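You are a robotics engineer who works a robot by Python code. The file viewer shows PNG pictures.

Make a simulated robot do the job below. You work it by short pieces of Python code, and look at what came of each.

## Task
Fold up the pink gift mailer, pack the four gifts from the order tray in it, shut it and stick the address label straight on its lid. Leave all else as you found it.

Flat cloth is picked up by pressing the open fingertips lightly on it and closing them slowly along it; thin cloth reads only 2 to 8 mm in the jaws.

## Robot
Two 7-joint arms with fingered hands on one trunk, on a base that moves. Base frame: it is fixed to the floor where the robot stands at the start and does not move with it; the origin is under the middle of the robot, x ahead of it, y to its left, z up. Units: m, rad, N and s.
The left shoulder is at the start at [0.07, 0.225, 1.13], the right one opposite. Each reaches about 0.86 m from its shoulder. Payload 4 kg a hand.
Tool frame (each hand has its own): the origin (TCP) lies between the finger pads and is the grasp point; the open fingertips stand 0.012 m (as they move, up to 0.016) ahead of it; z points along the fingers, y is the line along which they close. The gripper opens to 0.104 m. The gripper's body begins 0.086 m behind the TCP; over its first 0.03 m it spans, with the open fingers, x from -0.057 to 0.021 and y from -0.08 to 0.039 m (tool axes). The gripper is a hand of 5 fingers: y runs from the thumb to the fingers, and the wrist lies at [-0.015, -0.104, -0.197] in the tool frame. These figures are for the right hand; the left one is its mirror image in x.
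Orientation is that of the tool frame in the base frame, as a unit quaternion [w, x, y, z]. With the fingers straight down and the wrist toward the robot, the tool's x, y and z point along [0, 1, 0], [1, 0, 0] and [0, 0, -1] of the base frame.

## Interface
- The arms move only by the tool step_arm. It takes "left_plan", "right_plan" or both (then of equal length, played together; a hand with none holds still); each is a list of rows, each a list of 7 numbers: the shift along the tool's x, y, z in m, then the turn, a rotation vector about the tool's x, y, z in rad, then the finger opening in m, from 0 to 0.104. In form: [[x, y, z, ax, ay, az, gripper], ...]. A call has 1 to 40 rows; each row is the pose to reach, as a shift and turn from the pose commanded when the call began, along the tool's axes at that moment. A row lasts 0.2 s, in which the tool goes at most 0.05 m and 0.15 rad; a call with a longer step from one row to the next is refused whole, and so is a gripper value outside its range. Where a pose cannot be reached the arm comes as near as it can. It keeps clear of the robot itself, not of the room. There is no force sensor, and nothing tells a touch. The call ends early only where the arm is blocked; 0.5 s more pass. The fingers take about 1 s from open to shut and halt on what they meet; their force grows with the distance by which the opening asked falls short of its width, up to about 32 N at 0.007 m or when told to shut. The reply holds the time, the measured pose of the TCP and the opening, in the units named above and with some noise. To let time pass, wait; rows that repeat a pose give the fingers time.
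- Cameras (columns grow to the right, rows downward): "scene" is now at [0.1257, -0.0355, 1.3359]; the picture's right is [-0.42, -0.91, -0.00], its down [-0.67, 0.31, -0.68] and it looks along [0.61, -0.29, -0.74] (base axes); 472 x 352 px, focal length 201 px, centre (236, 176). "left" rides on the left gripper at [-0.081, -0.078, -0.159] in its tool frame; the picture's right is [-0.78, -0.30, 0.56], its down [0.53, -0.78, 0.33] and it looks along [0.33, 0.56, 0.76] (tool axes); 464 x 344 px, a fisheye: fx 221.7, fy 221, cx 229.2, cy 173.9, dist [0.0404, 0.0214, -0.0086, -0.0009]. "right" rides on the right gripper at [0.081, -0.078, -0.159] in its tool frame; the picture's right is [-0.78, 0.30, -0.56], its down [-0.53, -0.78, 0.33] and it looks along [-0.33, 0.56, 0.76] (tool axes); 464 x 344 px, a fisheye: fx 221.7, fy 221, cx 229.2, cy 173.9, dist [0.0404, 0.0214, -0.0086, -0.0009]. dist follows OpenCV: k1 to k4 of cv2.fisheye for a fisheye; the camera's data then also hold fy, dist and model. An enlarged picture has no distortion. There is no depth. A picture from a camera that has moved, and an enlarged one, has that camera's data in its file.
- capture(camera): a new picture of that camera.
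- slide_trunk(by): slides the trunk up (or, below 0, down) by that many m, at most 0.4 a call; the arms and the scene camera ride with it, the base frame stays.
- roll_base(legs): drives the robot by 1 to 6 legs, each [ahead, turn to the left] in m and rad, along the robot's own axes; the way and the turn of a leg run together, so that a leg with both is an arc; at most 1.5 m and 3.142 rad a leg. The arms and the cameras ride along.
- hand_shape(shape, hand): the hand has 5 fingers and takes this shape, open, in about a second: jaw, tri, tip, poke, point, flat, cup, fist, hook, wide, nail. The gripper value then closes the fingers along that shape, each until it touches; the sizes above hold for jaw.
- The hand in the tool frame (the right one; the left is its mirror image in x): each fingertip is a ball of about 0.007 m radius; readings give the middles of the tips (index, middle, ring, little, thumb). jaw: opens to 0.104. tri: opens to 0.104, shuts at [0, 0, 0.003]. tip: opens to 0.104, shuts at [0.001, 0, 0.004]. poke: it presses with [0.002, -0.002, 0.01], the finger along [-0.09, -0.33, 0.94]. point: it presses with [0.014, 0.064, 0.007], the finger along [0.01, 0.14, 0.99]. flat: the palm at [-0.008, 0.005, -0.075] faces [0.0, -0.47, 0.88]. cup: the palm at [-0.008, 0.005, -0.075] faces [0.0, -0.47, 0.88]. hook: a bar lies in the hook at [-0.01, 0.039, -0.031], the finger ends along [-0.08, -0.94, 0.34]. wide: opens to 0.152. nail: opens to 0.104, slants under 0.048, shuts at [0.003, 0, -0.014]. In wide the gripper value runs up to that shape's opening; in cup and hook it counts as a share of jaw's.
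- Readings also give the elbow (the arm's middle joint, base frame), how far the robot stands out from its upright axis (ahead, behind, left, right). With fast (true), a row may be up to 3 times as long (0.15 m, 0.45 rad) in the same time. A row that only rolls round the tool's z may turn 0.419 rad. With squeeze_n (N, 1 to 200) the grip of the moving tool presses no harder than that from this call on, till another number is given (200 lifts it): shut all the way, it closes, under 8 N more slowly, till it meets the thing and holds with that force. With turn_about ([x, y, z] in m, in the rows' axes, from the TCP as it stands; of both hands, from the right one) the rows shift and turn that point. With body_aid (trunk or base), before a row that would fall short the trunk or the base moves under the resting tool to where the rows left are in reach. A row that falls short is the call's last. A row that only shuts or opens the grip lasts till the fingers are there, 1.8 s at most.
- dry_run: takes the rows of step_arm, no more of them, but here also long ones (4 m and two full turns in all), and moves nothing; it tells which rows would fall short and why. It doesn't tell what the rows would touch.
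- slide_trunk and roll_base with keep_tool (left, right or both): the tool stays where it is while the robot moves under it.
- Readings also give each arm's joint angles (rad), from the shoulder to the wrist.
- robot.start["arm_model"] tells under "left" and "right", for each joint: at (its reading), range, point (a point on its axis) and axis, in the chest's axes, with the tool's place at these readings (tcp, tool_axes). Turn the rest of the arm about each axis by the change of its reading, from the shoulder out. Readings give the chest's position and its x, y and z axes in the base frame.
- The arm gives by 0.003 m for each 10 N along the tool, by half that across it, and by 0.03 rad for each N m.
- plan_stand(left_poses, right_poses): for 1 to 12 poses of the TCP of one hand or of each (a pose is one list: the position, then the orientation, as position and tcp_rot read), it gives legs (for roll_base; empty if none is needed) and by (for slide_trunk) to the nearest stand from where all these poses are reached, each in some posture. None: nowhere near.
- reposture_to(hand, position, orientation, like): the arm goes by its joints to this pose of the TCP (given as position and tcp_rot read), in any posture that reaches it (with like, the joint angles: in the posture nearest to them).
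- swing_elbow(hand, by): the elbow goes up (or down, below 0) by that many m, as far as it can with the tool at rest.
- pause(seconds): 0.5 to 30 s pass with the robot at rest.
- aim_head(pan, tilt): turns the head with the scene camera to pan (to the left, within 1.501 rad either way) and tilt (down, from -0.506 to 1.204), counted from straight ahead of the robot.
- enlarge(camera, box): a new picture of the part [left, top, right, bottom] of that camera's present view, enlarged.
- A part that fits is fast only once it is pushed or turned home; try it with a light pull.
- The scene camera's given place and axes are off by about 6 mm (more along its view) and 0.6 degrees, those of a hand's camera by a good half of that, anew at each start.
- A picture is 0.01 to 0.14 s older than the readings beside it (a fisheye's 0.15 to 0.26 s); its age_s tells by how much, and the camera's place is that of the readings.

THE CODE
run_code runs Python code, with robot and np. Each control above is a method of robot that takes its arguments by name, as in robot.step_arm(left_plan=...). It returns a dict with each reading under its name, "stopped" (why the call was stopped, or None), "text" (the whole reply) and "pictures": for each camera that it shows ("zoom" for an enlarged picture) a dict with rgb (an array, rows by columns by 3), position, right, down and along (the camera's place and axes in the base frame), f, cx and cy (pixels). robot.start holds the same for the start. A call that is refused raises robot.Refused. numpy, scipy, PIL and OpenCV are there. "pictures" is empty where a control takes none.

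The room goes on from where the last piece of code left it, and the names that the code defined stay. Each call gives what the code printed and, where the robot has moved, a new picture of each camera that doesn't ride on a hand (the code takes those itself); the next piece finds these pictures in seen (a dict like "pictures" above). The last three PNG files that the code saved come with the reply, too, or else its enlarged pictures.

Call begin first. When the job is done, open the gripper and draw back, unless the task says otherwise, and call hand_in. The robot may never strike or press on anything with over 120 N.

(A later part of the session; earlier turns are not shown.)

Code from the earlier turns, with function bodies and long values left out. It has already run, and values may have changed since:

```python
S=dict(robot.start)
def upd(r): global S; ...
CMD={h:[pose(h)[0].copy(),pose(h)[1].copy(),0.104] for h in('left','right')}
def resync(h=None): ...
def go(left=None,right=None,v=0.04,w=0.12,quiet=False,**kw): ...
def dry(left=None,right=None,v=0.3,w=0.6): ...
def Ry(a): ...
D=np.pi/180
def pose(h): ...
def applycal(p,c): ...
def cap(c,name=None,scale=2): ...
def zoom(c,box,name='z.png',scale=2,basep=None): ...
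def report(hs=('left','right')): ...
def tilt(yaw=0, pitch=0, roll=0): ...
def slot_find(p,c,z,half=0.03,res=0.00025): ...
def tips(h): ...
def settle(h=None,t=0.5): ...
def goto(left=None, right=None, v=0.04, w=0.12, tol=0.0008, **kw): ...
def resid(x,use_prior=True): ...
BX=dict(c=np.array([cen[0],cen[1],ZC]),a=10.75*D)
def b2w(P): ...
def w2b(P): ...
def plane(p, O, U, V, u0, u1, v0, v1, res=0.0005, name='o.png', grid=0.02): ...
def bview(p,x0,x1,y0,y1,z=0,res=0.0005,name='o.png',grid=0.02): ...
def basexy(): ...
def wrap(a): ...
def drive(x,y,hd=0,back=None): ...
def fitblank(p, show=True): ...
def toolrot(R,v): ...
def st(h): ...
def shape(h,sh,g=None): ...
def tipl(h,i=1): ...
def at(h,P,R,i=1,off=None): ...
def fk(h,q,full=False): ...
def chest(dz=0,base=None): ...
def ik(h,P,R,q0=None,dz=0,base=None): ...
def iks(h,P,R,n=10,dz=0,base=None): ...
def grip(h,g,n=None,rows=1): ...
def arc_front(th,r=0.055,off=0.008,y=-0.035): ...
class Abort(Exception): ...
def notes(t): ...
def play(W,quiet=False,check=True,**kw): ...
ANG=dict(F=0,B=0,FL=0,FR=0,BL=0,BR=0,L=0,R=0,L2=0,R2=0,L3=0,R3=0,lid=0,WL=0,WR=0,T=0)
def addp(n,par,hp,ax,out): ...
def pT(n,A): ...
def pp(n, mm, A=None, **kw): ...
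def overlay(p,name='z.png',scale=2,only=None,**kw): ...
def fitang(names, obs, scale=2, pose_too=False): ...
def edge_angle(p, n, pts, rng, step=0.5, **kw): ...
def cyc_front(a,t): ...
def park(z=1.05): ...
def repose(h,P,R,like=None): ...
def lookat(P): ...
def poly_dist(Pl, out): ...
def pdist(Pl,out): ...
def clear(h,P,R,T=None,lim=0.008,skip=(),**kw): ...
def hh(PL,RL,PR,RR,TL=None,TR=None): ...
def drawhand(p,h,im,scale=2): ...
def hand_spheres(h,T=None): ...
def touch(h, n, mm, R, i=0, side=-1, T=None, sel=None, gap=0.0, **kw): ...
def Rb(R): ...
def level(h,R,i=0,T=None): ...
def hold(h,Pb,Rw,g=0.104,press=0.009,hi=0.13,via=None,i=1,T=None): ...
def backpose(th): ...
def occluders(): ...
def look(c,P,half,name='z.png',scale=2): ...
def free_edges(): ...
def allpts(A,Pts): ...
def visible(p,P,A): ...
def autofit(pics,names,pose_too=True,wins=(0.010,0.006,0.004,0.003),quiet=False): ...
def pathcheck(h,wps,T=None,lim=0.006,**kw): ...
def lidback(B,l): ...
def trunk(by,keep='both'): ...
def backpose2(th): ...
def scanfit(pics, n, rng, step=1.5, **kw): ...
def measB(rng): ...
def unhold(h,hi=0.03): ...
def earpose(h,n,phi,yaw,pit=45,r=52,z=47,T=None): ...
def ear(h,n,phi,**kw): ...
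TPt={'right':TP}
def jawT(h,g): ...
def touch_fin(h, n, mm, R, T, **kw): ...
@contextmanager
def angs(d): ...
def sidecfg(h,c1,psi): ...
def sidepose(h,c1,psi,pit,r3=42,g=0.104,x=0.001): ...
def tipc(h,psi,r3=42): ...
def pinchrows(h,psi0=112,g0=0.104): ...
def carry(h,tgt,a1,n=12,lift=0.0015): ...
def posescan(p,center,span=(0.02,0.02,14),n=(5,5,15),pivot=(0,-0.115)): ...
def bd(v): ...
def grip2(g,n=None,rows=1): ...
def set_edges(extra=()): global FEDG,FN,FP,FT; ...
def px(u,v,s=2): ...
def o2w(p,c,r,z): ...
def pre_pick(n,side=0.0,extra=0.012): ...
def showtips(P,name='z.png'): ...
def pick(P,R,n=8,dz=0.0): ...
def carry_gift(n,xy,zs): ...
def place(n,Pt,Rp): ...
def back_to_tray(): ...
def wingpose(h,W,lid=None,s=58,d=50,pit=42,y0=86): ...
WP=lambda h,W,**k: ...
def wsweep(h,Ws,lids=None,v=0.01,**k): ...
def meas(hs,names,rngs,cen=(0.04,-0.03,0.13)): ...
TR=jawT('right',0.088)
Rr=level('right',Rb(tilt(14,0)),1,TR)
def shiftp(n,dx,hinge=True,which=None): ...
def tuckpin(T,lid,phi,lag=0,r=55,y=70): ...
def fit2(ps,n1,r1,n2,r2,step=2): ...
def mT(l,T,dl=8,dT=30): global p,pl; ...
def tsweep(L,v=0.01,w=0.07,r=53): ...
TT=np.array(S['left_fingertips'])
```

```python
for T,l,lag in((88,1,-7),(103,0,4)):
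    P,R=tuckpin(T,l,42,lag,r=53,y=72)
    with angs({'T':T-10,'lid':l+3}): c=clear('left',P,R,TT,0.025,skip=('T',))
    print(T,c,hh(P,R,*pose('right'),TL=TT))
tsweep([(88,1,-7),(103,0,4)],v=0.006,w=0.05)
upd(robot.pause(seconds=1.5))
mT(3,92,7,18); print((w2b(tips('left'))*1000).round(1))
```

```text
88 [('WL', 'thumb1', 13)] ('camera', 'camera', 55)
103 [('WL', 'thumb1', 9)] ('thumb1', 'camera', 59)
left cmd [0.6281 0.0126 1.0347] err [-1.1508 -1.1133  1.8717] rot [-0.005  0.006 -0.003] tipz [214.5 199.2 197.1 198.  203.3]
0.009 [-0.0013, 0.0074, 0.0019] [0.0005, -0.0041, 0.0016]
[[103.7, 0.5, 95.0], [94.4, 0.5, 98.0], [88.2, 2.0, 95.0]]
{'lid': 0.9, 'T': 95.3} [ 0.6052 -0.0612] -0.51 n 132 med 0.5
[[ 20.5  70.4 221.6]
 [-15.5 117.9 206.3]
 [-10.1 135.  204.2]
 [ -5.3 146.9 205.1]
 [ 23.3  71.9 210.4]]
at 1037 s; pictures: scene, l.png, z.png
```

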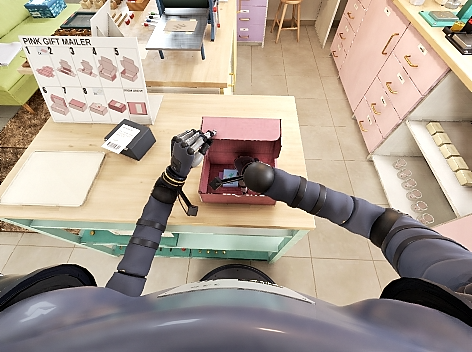

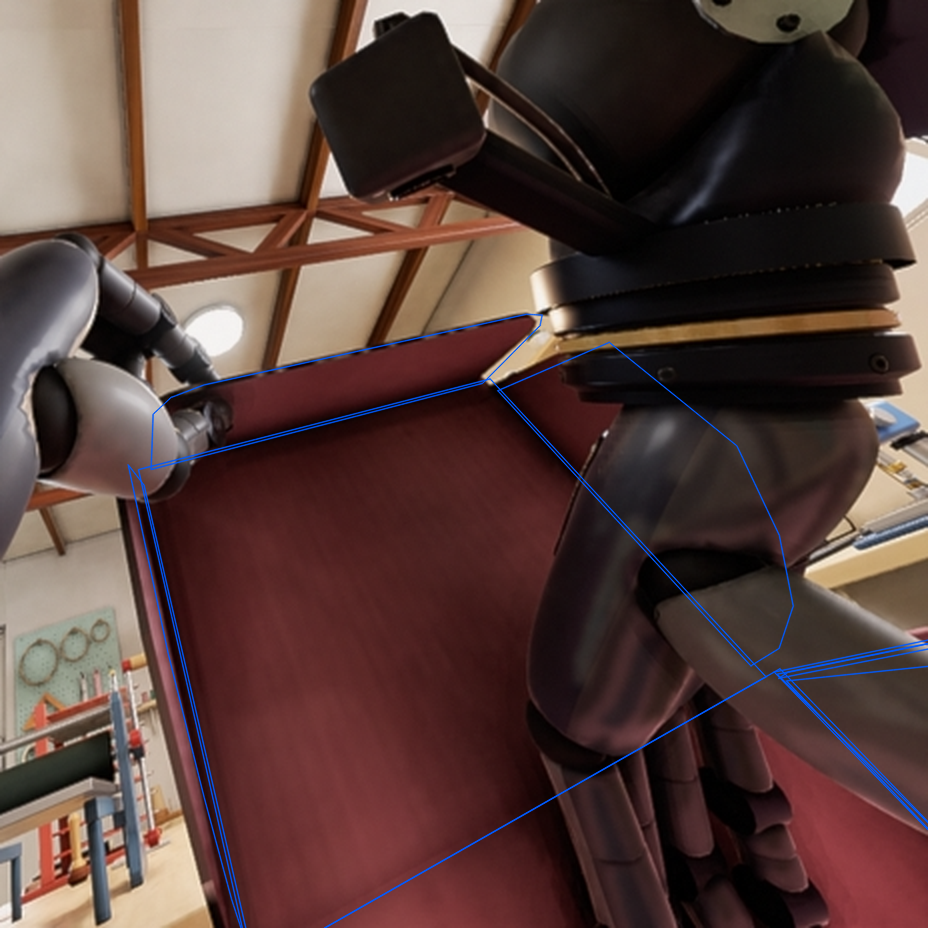

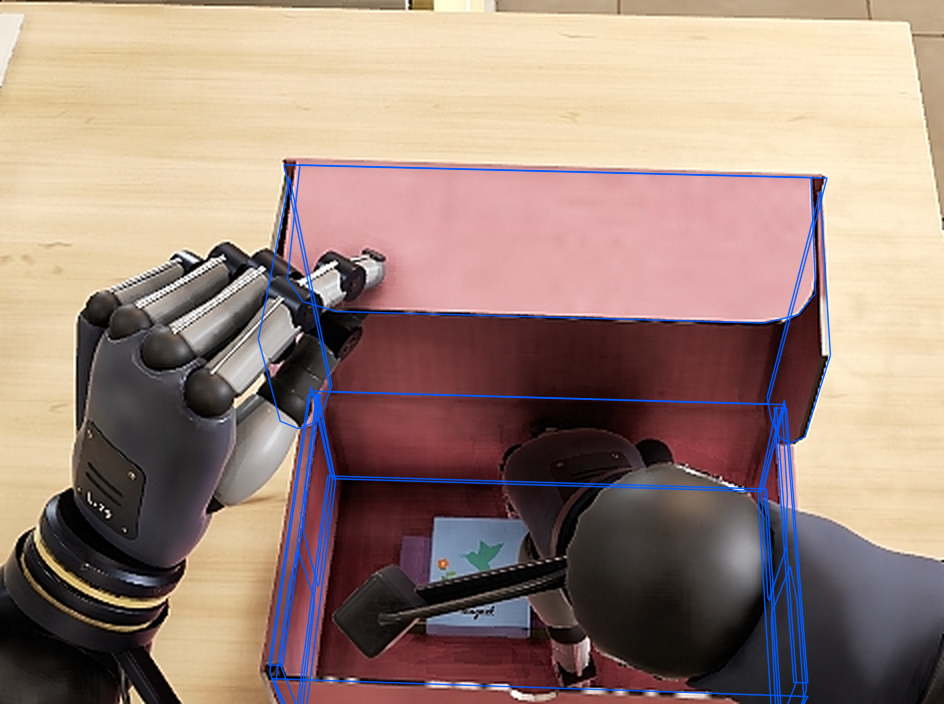

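```python
tsweep([(80,1,-4)],v=0.008,w=0.06)
grip('left',0.028)
P,R=CMD['left'][0].copy(),CMD['left'][1].copy()
go(left=(P-R[:,2]*0.055,R,0.028),v=0.015,quiet=True); report(['left'])
upd(robot.pause(seconds=1))
mT(2,70,7,18)
```

```text
left cmd [0.6247 0.0127 1.0555] err [-1.141  -1.6498  0.1379] rot [-0.003  0.    -0.008] tipz [232.6 226.9 223.9 223.6 221.2]
0.0087 [-0.0015, 0.0065, 0.0015] [-0.0001, -0.0048, 0.0014]
left gap 0.0272 [[-0.0012, 0.0224, 0.0039], [0.0078, -0.004, -0.0485], [0.0244, -0.0059, -0.0569], [0.0366, -0.0092, -0.0628], [0.0005, -0.0224, 0.0033]]
left pos [0.585  0.0488 1.0581] err [ 0.0006 -0.001  -0.0009] rot err 0.006 gap 0.0272 elbow [0.14 0.27 0.94] q [-0.33  0.35 -0.13  2.1  -0.38  0.58  0.89]
[[81.6, 4.0, 64.0], [80.1, 2.5, 67.0], [73.6, 4.0, 61.0]]
{'lid': 3.4, 'T': 64.1} [ 0.6052 -0.0612] -0.51 n 146 med 0.71
at 1042 s; pictures: scene, l.png, z.png
```

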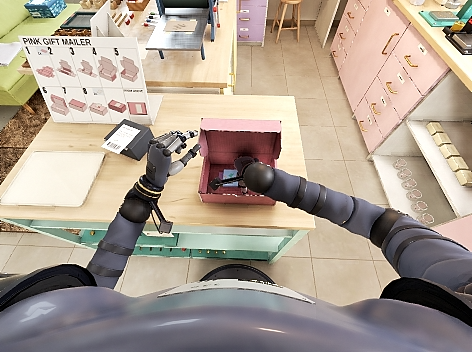

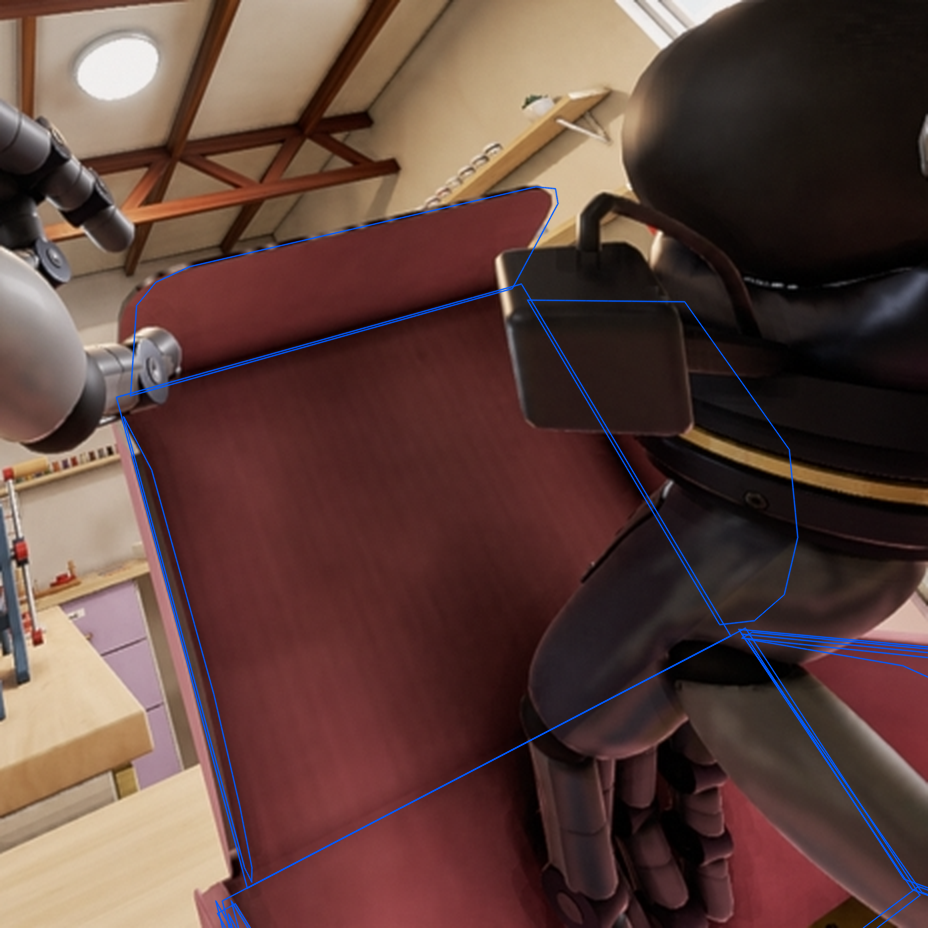

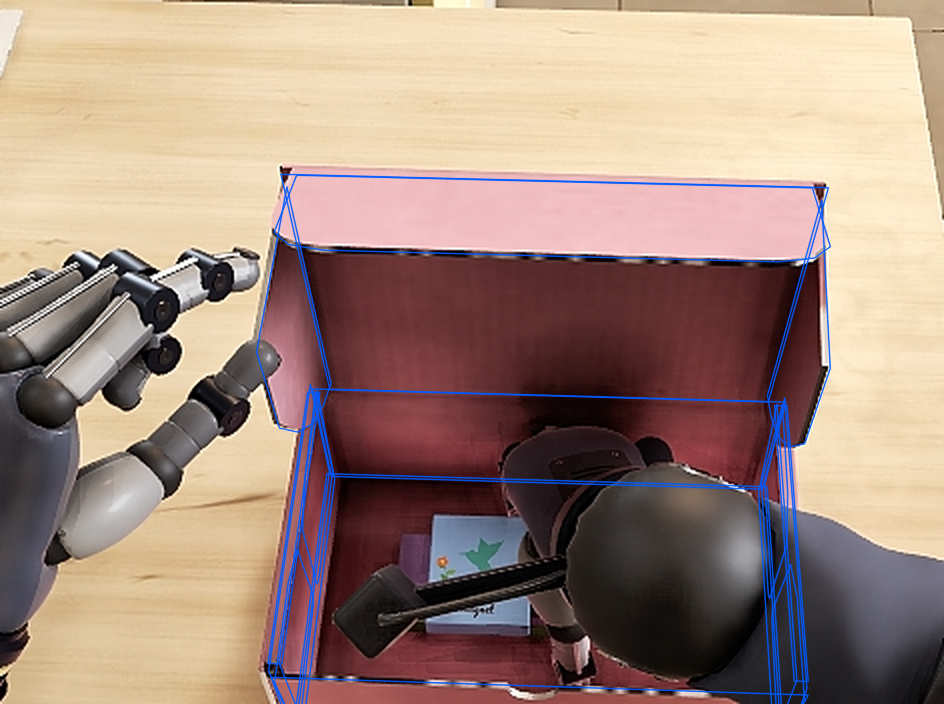

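```python
ANG.update(lid=3.0,T=65)
goto(left=[(np.array([0.56,0.12,1.08]),Rb(tilt(-40,60)),0.028),(np.array([0.60,0.16,1.12]),Rb(tilt(-35,30)),0.028)],v=0.03)
Pc,Rc=pose('right')
go(right=(np.r_[CMD['right'][0][:2],Pc[2]+0.006],),v=0.006,quiet=True); resync('right')
P0=CMD['right'][0].copy()
wr=[(P0+[0,0,0.04],Rr,0.088),(P0+[-0.010,0,0.082],Rb(tilt(18,2)),0.088),(P0+[-0.035,0,0.10],Rb(tilt(24,4)),0.088),(P0+[-0.075,-0.02,0.11],Rb(tilt(28,5)),0.088),(np.array([0.525,-0.17,0.94]),Rb(tilt(35,8)),0.088),(np.array([0.56,-0.30,0.95]),Rb(tilt(55,25)),0.088),(np.array([0.66,-0.33,0.95]),Rb(tilt(80,42)),0.088)]
pathcheck('right',wr,TR,lim=0.009)
d=dry(right=wr)
```

```text
left pos [0.5992 0.1603 1.1203] err [-0.0008  0.0003  0.0003] rot err 0.005 gap 0.0272 elbow [0.23 0.5  1.23] q [-1.16  1.52  1.15  2.43  1.14 -0.45  0.46]
path 35 rows; [(0, [('B', 'ring1', 8), ('lid', 'ring1', 8)]), (1, [('B', 'little_tip', 9), ('lid', 'ring1', 7)]), (2, [('B', 'little_tip', 9), ('lid', 'ring1', 6)]), (3, [('lid', 'ring1', 9)])]
every row is in reach
right fingertips at the last pose, as now bent (base frame): [[0.531, -0.491, 0.981], [0.547, -0.497, 0.981], [0.56, -0.507, 0.983], [0.568, -0.525, 0.995], [0.499, -0.559, 0.913]]
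at 1046 s; pictures: scene
```

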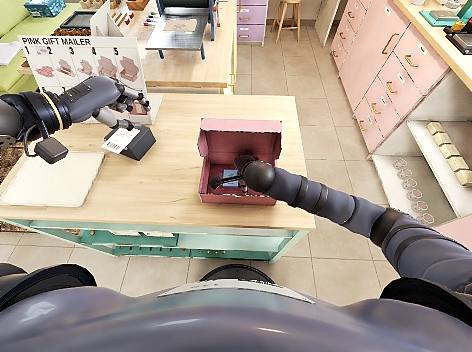

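```python
go(right=wr[:2],v=0.015,quiet=True); goto(right=wr[2:],v=0.025)
shape('right','point',0.0); grip('right',0.0); shape('left','poke',0.0); grip('left',0.0,n=200); TPK=np.array(S['left_fingertips'])
p=look('scene',b2w([0.02,0.0,0.10]),0.19,None); pr=look('right',b2w([0.03,-0.1,0.11]),0.17,None)
autofit([p,pr],['lid','T','WL','WR','F','B'],pose_too=True); overlay(p,'z.png'); overlay(pr,'r.png'); cap('left','l.png')
```

```text
right pos [ 0.6603 -0.3296  0.9493] err [ 0.0003  0.0004 -0.0007] rot err 0.01 gap 0.087 elbow [ 0.33 -0.56  1.1 ] q [ 0.57  1.02 -0.74  1.32  2.57 -1.22 -1.71]
right point [[0.0144, 0.065, -0.0008], [-0.0109, -0.007, -0.0557], [-0.0249, -0.0104, -0.0582], [-0.0371, -0.0109, -0.0614], [0.018, 0.0329, -0.0273]] 0.0
right gap 0.0 [[0.0141, 0.0619, -0.0001], [-0.0099, -0.0063, -0.0572], [-0.0246, -0.01, -0.062], [-0.0372, -0.0099, -0.0661], [0.0178, 0.0309, -0.0276]]
left poke [[-0.0026, -0.0008, 0.0037], [0.01, -0.003, -0.0418], [0.0255, -0.0064, -0.0516], [0.0384, -0.0083, -0.0564], [-0.014, 0.0013, -0.0346]] 0.0002
left gap 0.0002 [[-0.0024, 0.0001, 0.0041], [0.0092, -0.0023, -0.0463], [0.0239, -0.0074, -0.055], [0.0368, -0.0088, -0.0624], [-0.006, -0.0028, -0.0414]]
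{'lid': -0.7, 'T': 67.4, 'WL': 83.3, 'WR': 87.7, 'F': 85.1, 'B': 92.2} [ 0.6062 -0.0599] -0.72 n 402 med 0.47
at 1058 s; pictures: scene, z.png, r.png, l.png
```

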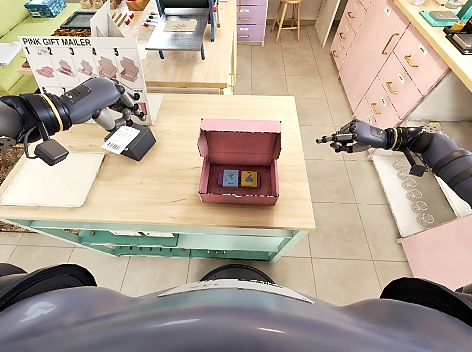

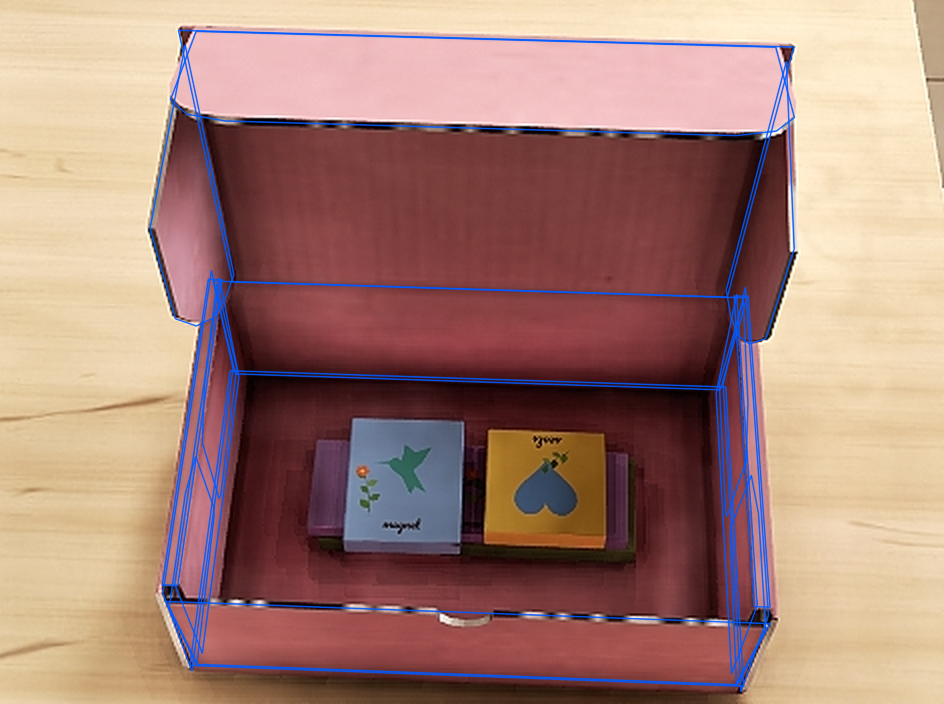

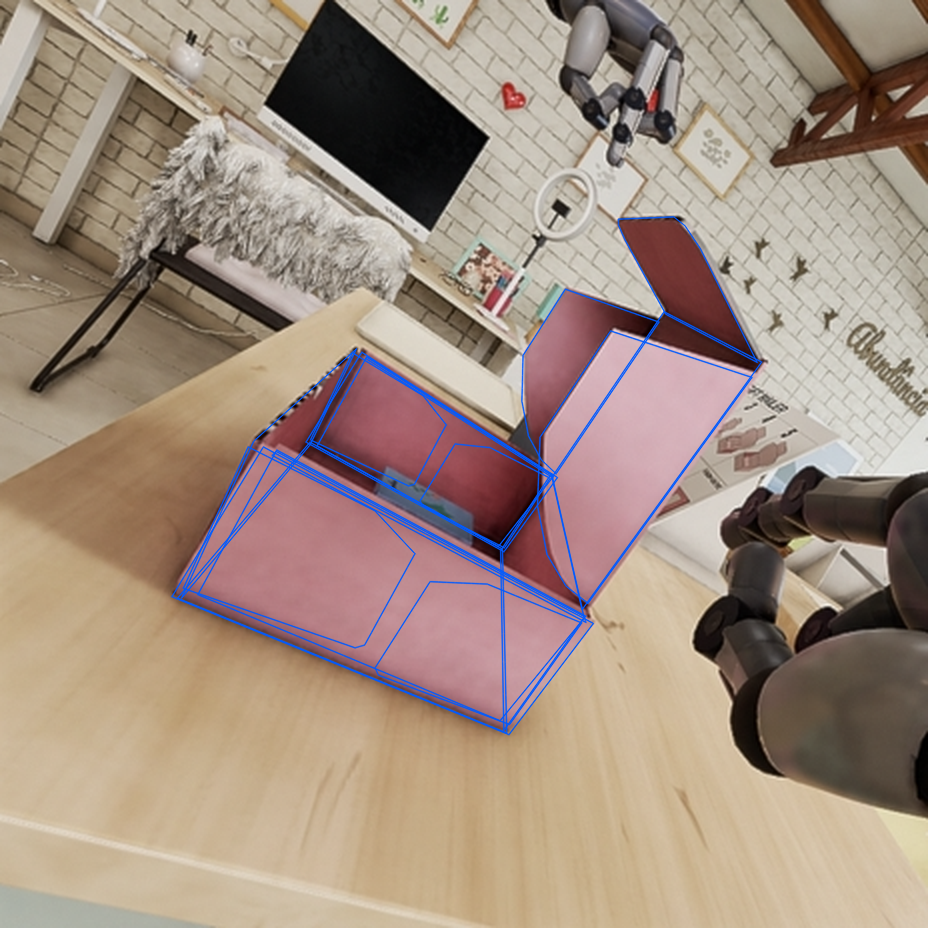

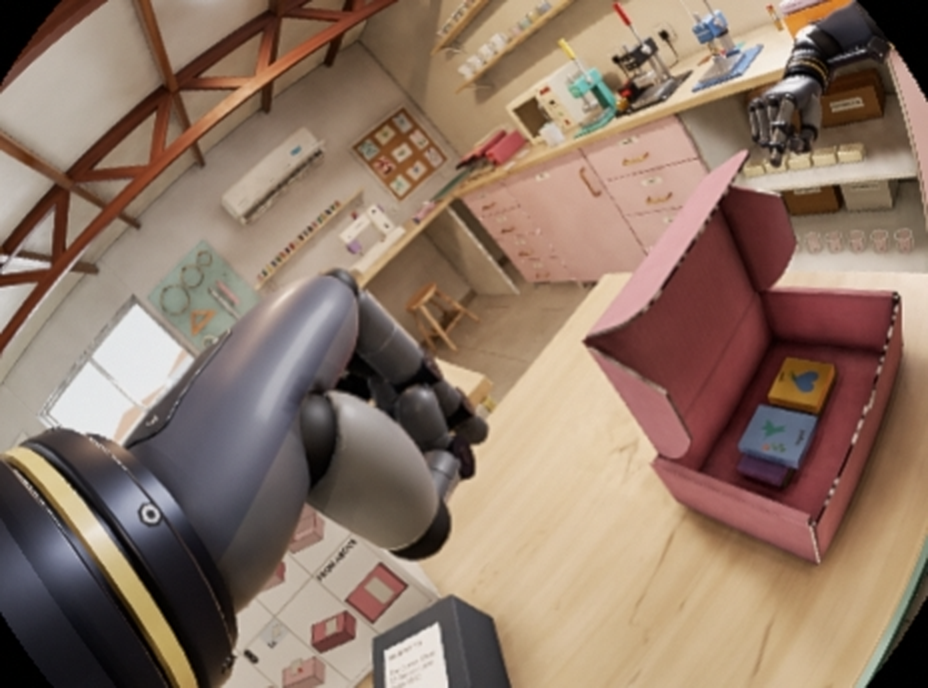

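```python
ANG.update(B=90.5,lid=1.5,T=66.5)
for yaw,pit in((88,42),(94,42),(100,42),(94,50)):
    R=Rb(tilt(yaw,pit)); P=b2w([0.0865,-0.075,0.050])-R@TPt['right'][0]
    s=ik('right',P,R); print(yaw,pit,P.round(3),clear('right',P,R,TPt['right'],0.008),s[0].round(2),round(s[1],4))
def pushT(T,lid,r=45,y=-60,yaw=-40,pit=None,gap=0):
    a=T+lid+90-ANG['B']
    if pit is None: pit=np.interp(a,[65,165],[5,52])
    R=Rb(tilt(yaw,pit))
    with angs({'T':T,'lid':lid}):
        P,_=touch('left','T',(301.5+r,y),R,0,T=TPK,sel=lambda nm,c:nm=='index_tip',gap=gap); c=clear('left',P,R,TPK,0.008)
    return P,R,c
R=Rb(tilt(94,42)); Ps=b2w([0.0865,-0.075,0.050])-R@TPt['right'][0]; Rs=R
for yaw in(-30,-45):
  q=[0.9,0.6,-1.2,2.1,0.5,-1.2,1.2]
  for T,l in((66,1.5),(80,12),(88,25),(92,40),(96,52),(101,62),(101,68)):
    P,R,c=pushT(T,l,yaw=yaw); s=ik('left',P,R,q); q=s[0]
    with angs({'T':T,'lid':l}): tp=w2b(pp('T',[370.5,0,-2]))*1000
    print(yaw,T,l,P.round(3),c,q.round(2),round(s[1],3),'wr',s[4].round(2),hh(P,R,Ps,Rs,TPK,TPt['right'])[2],'tip',tp.round(0))
```

```text
88 42 [ 0.704 -0.183  0.83 ] [('B', 'thumb_tip', -3), ('lid', 'index1', 1), ('BR', 'thumb_tip', -3), ('R', 'thumb_tip', -5), ('R2', 'index1', 2), ('R3', 'index1', 2), ('WR', 'index1', 3)] [ 0.72  0.52 -0.92  0.85  2.41 -1.27 -1.89] 0.0
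94 42 [ 0.708 -0.181  0.83 ] [('B', 'thumb_tip', 2), ('lid', 'index1', 5), ('BR', 'thumb_tip', 2), ('R', 'thumb_tip', -1), ('R2', 'index1', 5), ('R3', 'index1', 5), ('WR', 'index1', 6)] [ 0.82  0.42 -0.95  0.62  2.38 -1.45 -1.96] 0.0
100 42 [ 0.713 -0.179  0.83 ] [('B', 'index_tip', 3), ('BR', 'thumb_tip', 6), ('R', 'thumb_tip', 4)] [ 0.98  0.21 -1.    0.15  2.33 -1.7  -2.13] 0.0006
94 50 [ 0.708 -0.175  0.824] [('B', 'thumb_tip', 2), ('lid', 'index1', 7), ('BR', 'thumb_tip', 2), ('R', 'thumb_tip', -1), ('R2', 'index1', 7), ('R3', 'thumb_tip', 6)] [ 0.9   0.23 -0.91  0.16  2.42 -1.69 -2.16] 0.0004
-30 66 1.5 [ 0.638 -0.118  1.075] [('T', 'index_tip', 0)] [ 1.27  0.32 -1.2   2.01  0.77 -1.52  0.96] 0.0 wr [ 0.54 -0.04  1.26] 174 tip [  7.   0. 251.]
-30 80 12 [ 0.603 -0.117  1.053] [('T', 'index_tip', 0)] [ 1.14  0.39 -1.29  2.24  0.44 -1.49  1.1 ] 0.0 wr [ 0.47 -0.02  1.21] 169 tip [-26.  -0. 219.]
-30 88 25 [ 0.572 -0.116  1.025] [('T', 'index_tip', 0)] [ 1.    0.43 -1.43  2.37  0.05 -1.45  1.2 ] 0.0 wr [ 0.42 -0.01  1.15] 167 tip [-52.   0. 183.]
-30 92 40 [ 0.545 -0.116  0.99 ] [('T', 'index_tip', 0)] [ 0.84  0.48 -1.61  2.38 -0.38 -1.38  1.3 ] 0.0 wr [ 0.38 -0.    1.09] 166 tip [-73.  -0. 143.]
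-30 96 52 [ 0.531 -0.115  0.957] [('T', 'index_tip', 0)] [ 0.73  0.52 -1.73  2.3  -0.73 -1.29  1.44] 0.0 wr [0.36 0.01 1.03] 163 tip [-80.   0. 108.]
-30 101 62 [ 0.527 -0.115  0.928] [('lid', 'ring1', 8), ('T', 'index_tip', 0)] [ 0.67  0.53 -1.81  2.17 -1.02 -1.25  1.62] 0.0 wr [0.35 0.01 0.97] 157 tip [-77.   0.  78.]
-30 101 68 [ 0.525 -0.115  0.912] [('F', 'index_tip', 5), ('lid', 'ring1', 4), ('T', 'index_tip', 0)] [ 0.65  0.52 -1.84  2.11 -1.09 -1.24  1.68] 0.0 wr [0.34 0.01 0.95] 156 tip [-77.   0.  62.]
-45 66 1.5 [ 0.638 -0.118  1.075] [('T', 'index_tip', 0)] [ 1.26  0.38 -1.17  1.97  0.93 -1.34  0.67] 0.0 wr [ 0.56 -0.02  1.26] 174 tip [  7.   0. 251.]
-45 80 12 [ 0.604 -0.117  1.053] [('T', 'index_tip', 0)] [ 1.09  0.48 -1.19  2.21  0.63 -1.23  0.79] 0.0 wr [0.5  0.01 1.21] 169 tip [-26.  -0. 219.]
-45 88 25 [ 0.573 -0.116  1.025] [('T', 'index_tip', 0)] [ 0.87  0.55 -1.24  2.34  0.27 -1.11  0.87] 0.0 wr [0.46 0.03 1.15] 167 tip [-52.   0. 183.]
-45 92 40 [ 0.545 -0.116  0.99 ] [('T', 'index_tip', 0)] [ 0.61  0.62 -1.28  2.37 -0.14 -0.92  0.93] 0.0 wr [0.42 0.04 1.09] 166 tip [-73.  -0. 143.]
-45 96 52 [ 0.532 -0.115  0.957] [('lid', 'ring1', 8), ('T', 'index_tip', 0)] [ 0.37  0.64 -1.25  2.3  -0.5  -0.68  1.05] 0.0 wr [0.39 0.05 1.03] 163 tip [-80.   0. 108.]
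-45 101 62 [ 0.528 -0.115  0.928] [('lid', 'ring1', 0), ('T', 'little1', -1)] [ 0.1   0.6  -1.08  2.17 -0.88 -0.4   1.23] 0.0 wr [0.39 0.05 0.97] 157 tip [-77.   0.  78.]
-45 101 68 [ 0.526 -0.115  0.912] [('F', 'index_tip', 5), ('lid', 'ring1', -3), ('T', 'little1', -5)] [-0.    0.56 -0.99  2.11 -1.02 -0.29  1.3 ] 0.0 wr [0.38 0.05 0.95] 156 tip [-77.   0.  62.]
at 1058 s; pictures: none, as the robot has not moved
```

```python
Rs=Rb(tilt(94,38)); Ps=b2w([0.0865,-0.087,0.054])-Rs@TPt['right'][0]
print(clear('right',Ps,Rs,TPt['right'],0.008),ik('right',Ps,Rs)[0].round(2))
wr=[(Ps+[0.012,-0.08,0.03],Rs,0.0),(Ps+[0.012,0,0],Rs,0.0)]
pathcheck('right',wr,TPt['right'],lim=0.008)
def PB(T,l,gap=0,r=None):
    a=T+l
    return pushT(T,l,r=np.interp(a,[68,165],[47,41]) if r is None else r,y=-70,yaw=np.interp(a,[68,120,165],[-44,-32,-24]),pit=np.interp(a,[65,165],[7,58]),gap=gap)
q=[0.9,0.6,-1.2,2.1,0.5,-1.2,1.2]
for T,l in((66,1.5),(80,12),(88,25),(92,40),(96,52),(101,62),(101,67)):
    P,R,c=PB(T,l); s=ik('left',P,R,q); q=s[0]; print(T,l,P.round(3),c,q.round(2),round(s[1],3),'wr',s[4].round(2))
P,R,c=PB(66.5,1.5,gap=0.004)
wl=[(np.array([0.62,0.02,1.14]),R,0.0),(P+[0,0,0.035],R,0.0)]
pathcheck('left',wl,TPK,lim=0.012)
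goto(left=wl,right=wr,v=0.03)
goto(left=(P,R,0.0),right=(Ps+[0.002,0,0],Rs,0.0),v=0.01)
print((w2b(tips('right'))*1000).round(1)[[0,4]],(w2b(tips('left'))*1000).round(1)[0])
p=look('scene',b2w([0.02,-0.03,0.10]),0.2,None); pr=look('right',b2w([0.0,-0.11,0.11]),0.17,None); overlay(p,'z.png'); overlay(pr,'r.png')
```

```text
[('B', 'index2', 2), ('lid', 'index2', 5), ('BR', 'index2', 4), ('R', 'index2', 2), ('R2', 'index2', 5), ('R3', 'index2', 5), ('WR', 'index2', 7)] [ 0.82  0.49 -0.97  0.74  2.34 -1.39 -1.89]
path 14 rows; clear
66 1.5 [ 0.636 -0.128  1.076] [('T', 'index_tip', 0)] [ 1.26  0.37 -1.19  1.99  0.88 -1.33  0.73] 0.0 wr [ 0.55 -0.02  1.26]
80 12 [ 0.603 -0.127  1.053] [('T', 'index_tip', 0)] [ 1.07  0.43 -1.24  2.24  0.44 -1.32  0.95] 0.0 wr [ 0.48 -0.01  1.2 ]
88 25 [ 0.572 -0.126  1.026] [('T', 'index_tip', 0)] [ 0.86  0.44 -1.36  2.36 -0.05 -1.33  1.09] 0.0 wr [ 0.42 -0.01  1.14]
92 40 [ 0.546 -0.126  0.991] [('T', 'index_tip', 0)] [ 0.67  0.46 -1.52  2.35 -0.54 -1.28  1.22] 0.0 wr [ 0.37 -0.01  1.07]
96 52 [ 0.532 -0.125  0.96 ] [('T', 'index_tip', 0)] [ 0.56  0.47 -1.64  2.24 -0.92 -1.25  1.4 ] 0.0 wr [ 0.35 -0.01  1.01]
101 62 [ 0.527 -0.125  0.932] [('T', 'index_tip', 0)] [ 0.5   0.45 -1.71  2.08 -1.21 -1.27  1.6 ] 0.0 wr [ 0.33 -0.02  0.95]
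101 67 [ 0.525 -0.125  0.919] [('T', 'index_tip', 0)] [ 0.49  0.44 -1.73  2.03 -1.26 -1.28  1.65] 0.0 wr [ 0.33 -0.02  0.93]
path 21 rows; clear
left pos [ 0.6385 -0.1275  1.1149] err [0.0012 0.0006 0.0006] rot err 0.006 gap 0.0002 elbow [0.52 0.23 1.12] q [ 1.14  0.25 -0.93  1.98  0.84 -1.54  0.59]
right pos [ 0.7214 -0.1974  0.838 ] err [ 0.001  -0.0012  0.0004] rot err 0.007 gap 0.0 elbow [ 0.46 -0.41  1.05] q [ 0.86  0.43 -0.95  0.62  2.31 -1.45 -1.92]
left pos [ 0.6371 -0.1282  1.0782] err [-0.0002 -0.0001 -0.0011] rot err 0.004 gap 0.0002 elbow [0.51 0.24 1.1 ] q [ 1.07  0.27 -0.98  2.    0.77 -1.49  0.58]
right pos [ 0.7103 -0.195   0.8376] err [-0.0001  0.0012  0.    ] rot err 0.004 gap 0.0 elbow [ 0.45 -0.43  1.04] q [ 0.81  0.48 -0.94  0.74  2.31 -1.4  -1.88]
[[  88.4  -86.1   53.2]
 [  87.5 -127.6   55.9]] [ 30.6 -70.1 251.7]
at 1065 s; pictures: scene, z.png, r.png
```

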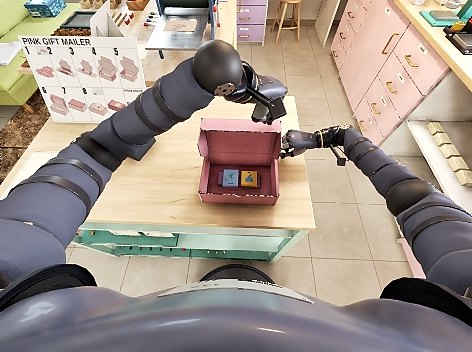

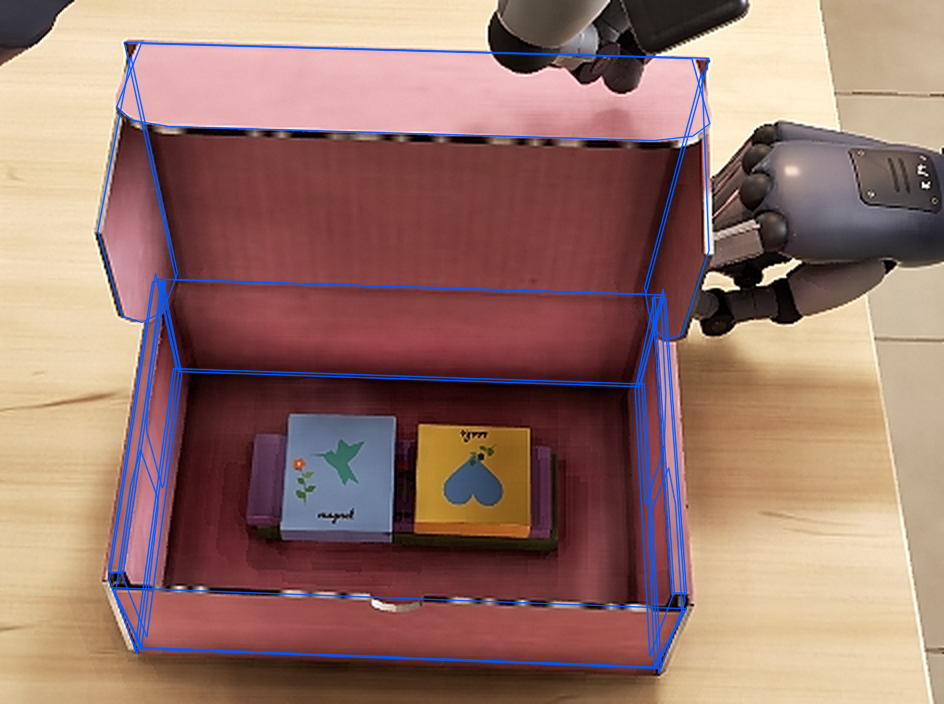

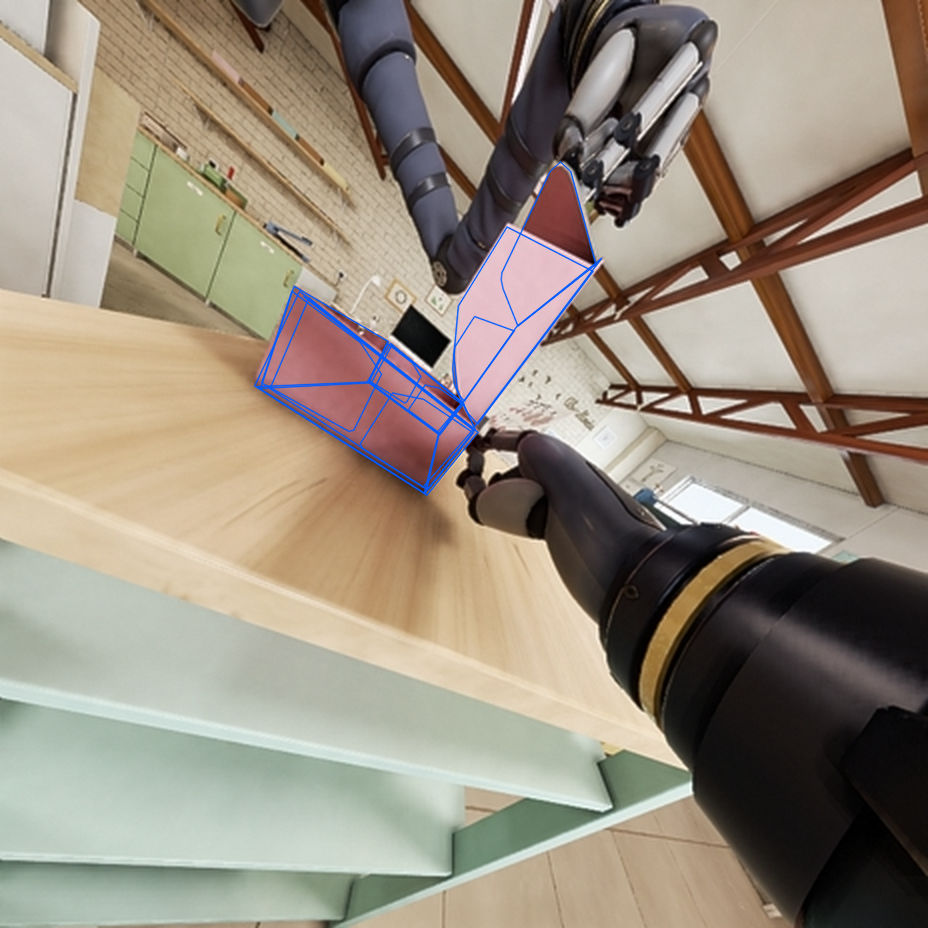

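```python
go(right=(Ps,Rs,0.0),v=0.004,quiet=True)
def lsweep(L,v=0.008,w=0.06,**k): go(left=[(*PB(T,l,**k)[:2],0.0) for T,l in L],v=v,w=w,quiet=True); st('left')
def mC(l,T,dl=8,dT=12,pose_too=True):
    global p,pr
    p=look('scene',b2w([0.0,-0.0,0.09]),0.19,None); pr=look('right',b2w([-0.02,-0.10,0.11]),0.115,None)
    fit2([pr,p],'lid',(l-dl,l+dl),'T',(T-dT,T+dT),step=3)
    autofit([pr,p],['lid','T'],pose_too=pose_too,wins=(0.005,0.003)); overlay(pr,'r.png'); overlay(p,'z.png')
lsweep([(68,2),(76,6),(83,14),(88,25)])
mC(25,86)
```

```text
left cmd [ 0.5723 -0.1262  1.0256] err [-1.3226  0.3537  0.2682] rot [0.001 0.001 0.002] tipz [192.9 234.7 239.5 245.1 230.2]
[[87.0, 26.0, 74.0], [85.6, 24.5, 83.0], [84.4, 26.0, 77.0]]
{'lid': 24.6, 'T': 81.7} [ 0.6061 -0.0601] -1.36 n 183 med 0.7
at 1069 s; pictures: scene, r.png, z.png
```

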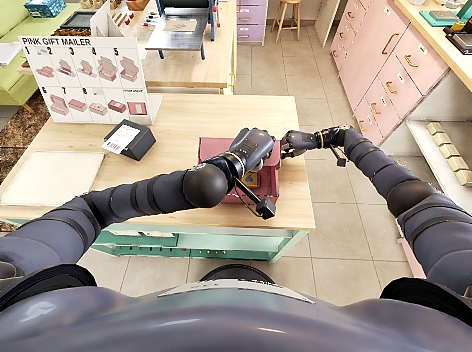

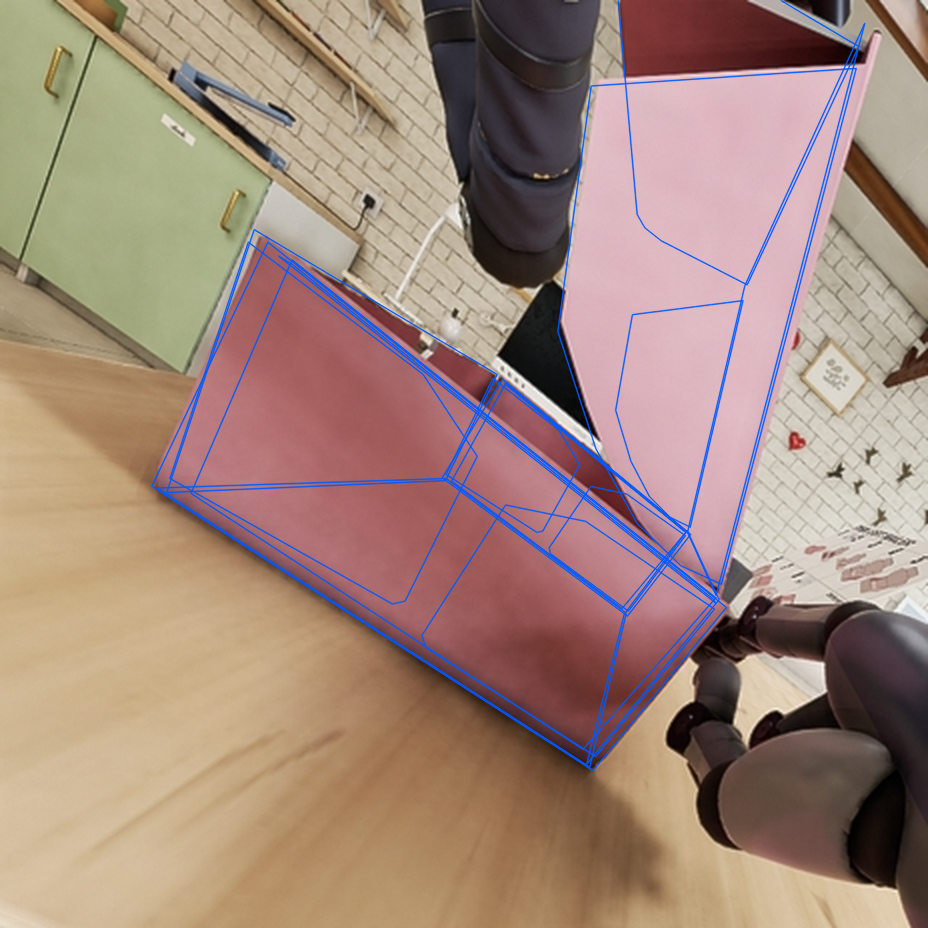

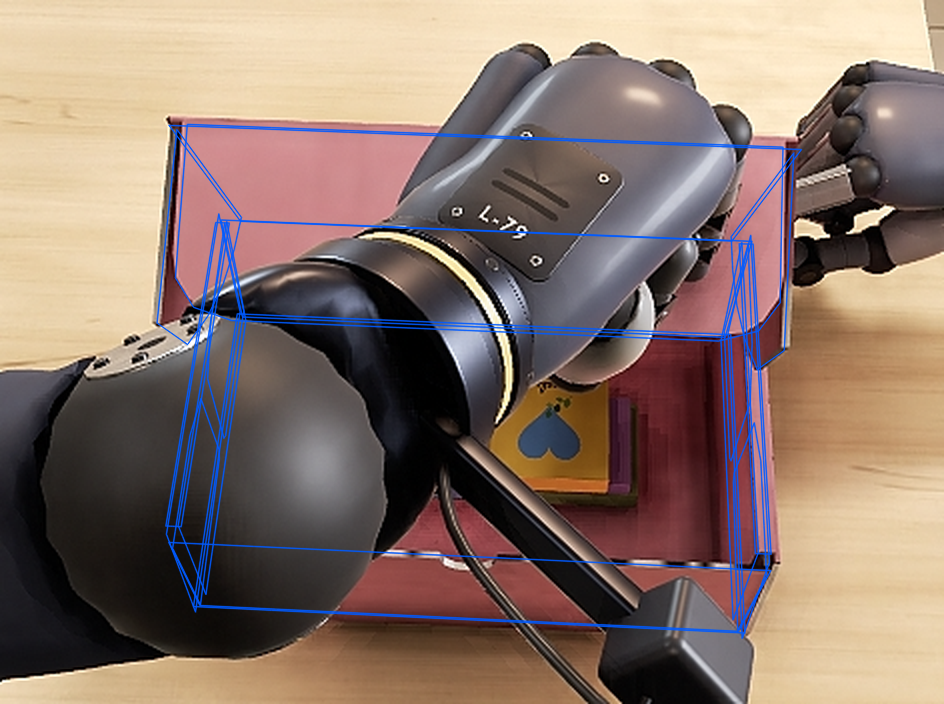

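```python
BX['c'][:2]=[0.6066,-0.0603]; BX['a']=-0.75*D
lsweep([(91,35),(94,45)])
mC(44,90,pose_too=False)
pl=look('left',b2w([-0.03,0.02,0.08]),0.15,None); overlay(pl,'l.png')
```

```text
left cmd [ 0.5396 -0.1259  0.9781] err [-2.7679  0.6545  2.0295] rot [-0.004 -0.004 -0.001] tipz [149.3 181.7 184.2 188.4 177.9]
[[74.3, 42.0, 90.0], [73.1, 43.5, 96.0], [73.0, 42.0, 93.0]]
{'lid': 41.8, 'T': 91.0} [ 0.6066 -0.0603] -0.75 n 219 med 0.6
at 1071 s; pictures: scene, r.png, z.png, l.png
```

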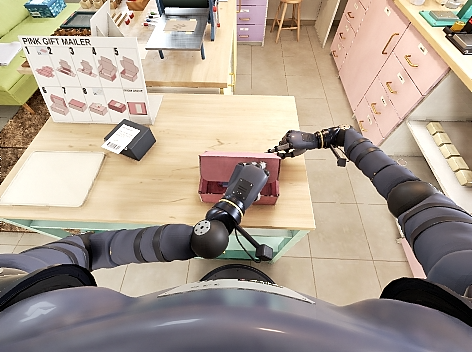

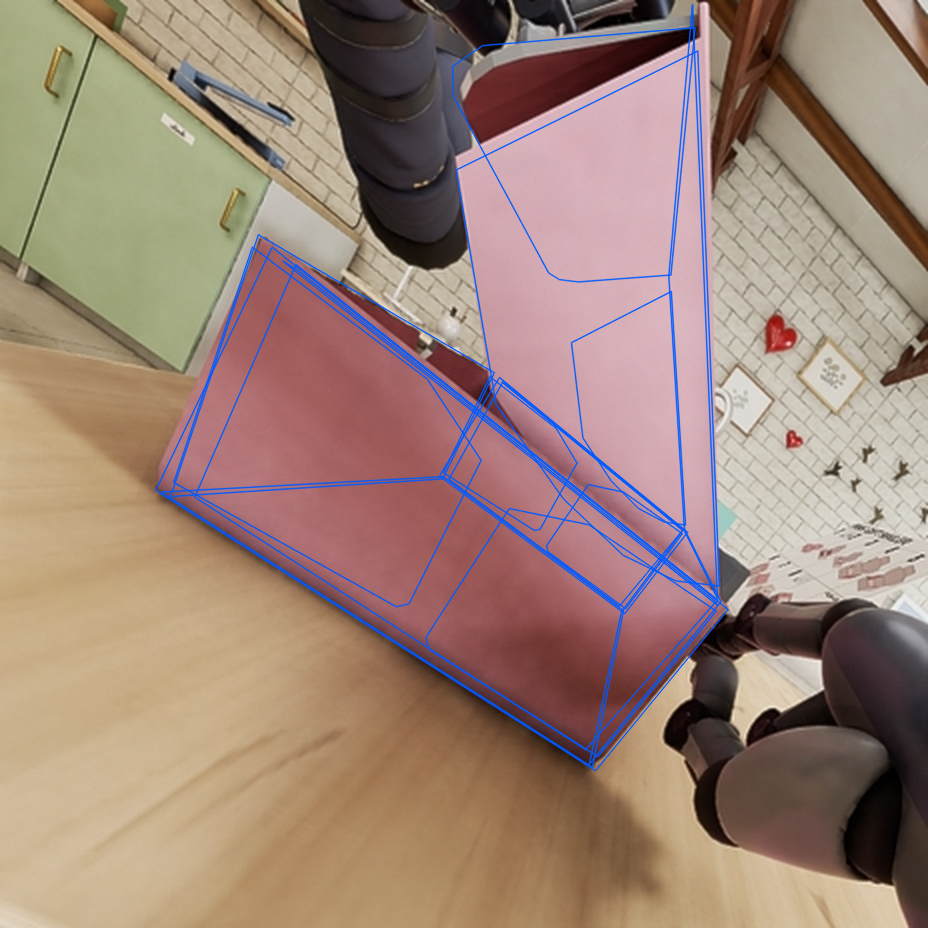

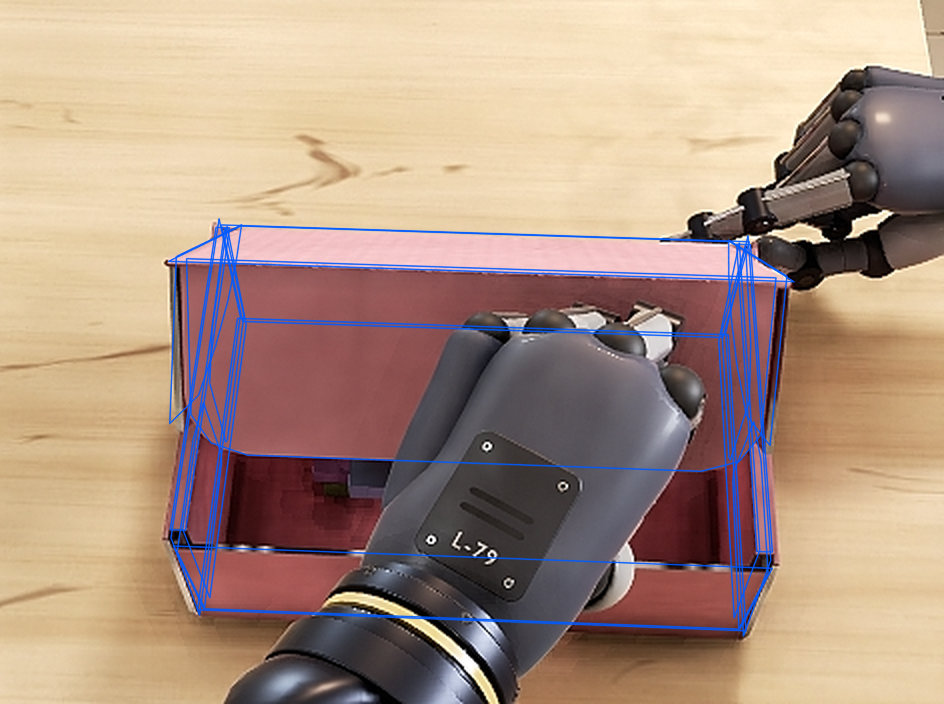

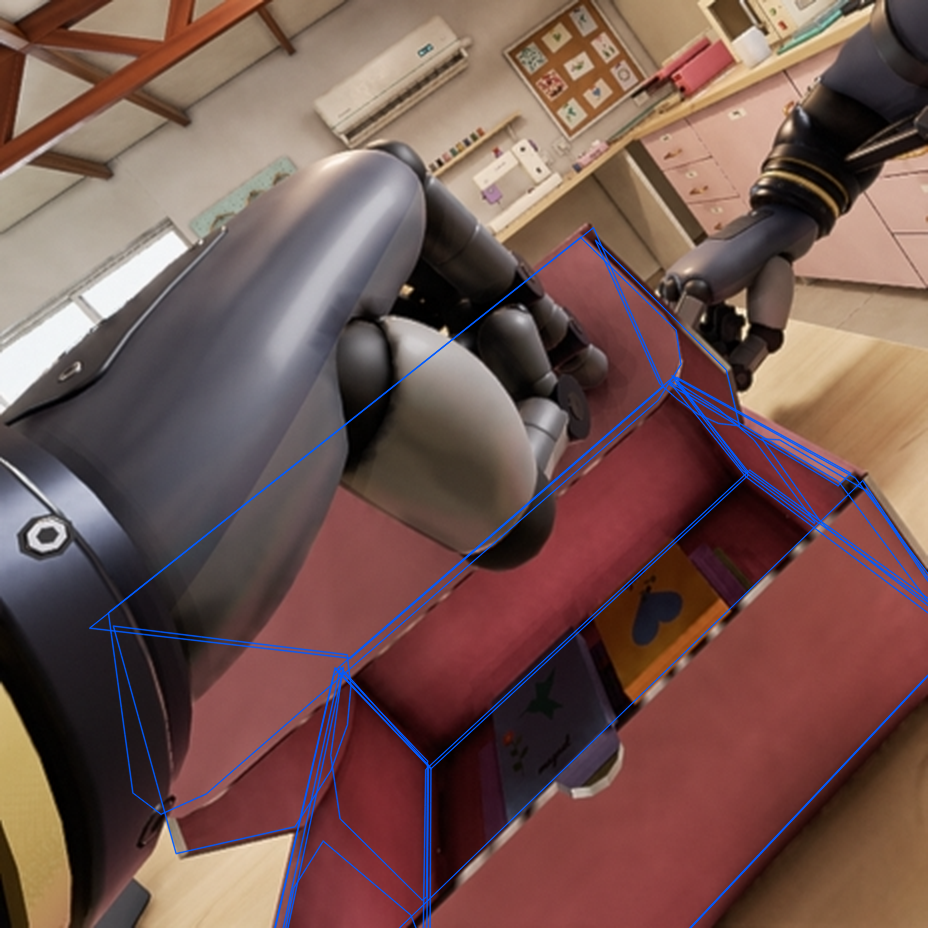

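```python
lsweep([(97,53),(101,61)]); report(['left'])
mC(58,99,6,9,pose_too=False)
print((w2b(pp('T',[370.5,-80,-2]))*1000).round(1),(w2b(pp('F',[-152.5,-80,0]))*1000).round(1))
pr2=look('right',b2w([-0.075,-0.10,0.08]),0.04,'r.png')
pl=look('left',b2w([-0.075,-0.07,0.075]),0.07,'l.png')
```

```text
left cmd [ 0.5279 -0.1257  0.9344] err [-0.1551 -1.0174 -0.3014] rot [ 0.001 -0.004  0.004] tipz [103.1 128.3 128.9 131.8 125.2]
left pos [ 0.5278 -0.1267  0.9341] err [-0.0002 -0.001  -0.0003] rot err 0.005 gap 0.0002 elbow [0.29 0.29 0.94] q [ 0.22  0.45 -1.42  2.1  -1.29 -1.01  1.49]
[[59.4, 62.5, 96.0], [58.7, 59.5, 90.0], [56.9, 62.5, 99.0]]
{'lid': 62.6, 'T': 95.8} [ 0.6066 -0.0603] -0.75 n 174 med 0.8
[-83.3 -80.   78.8] [-81.6 -80.   75.3]
at 1072 s; pictures: scene, z.png, r.png, l.png
```

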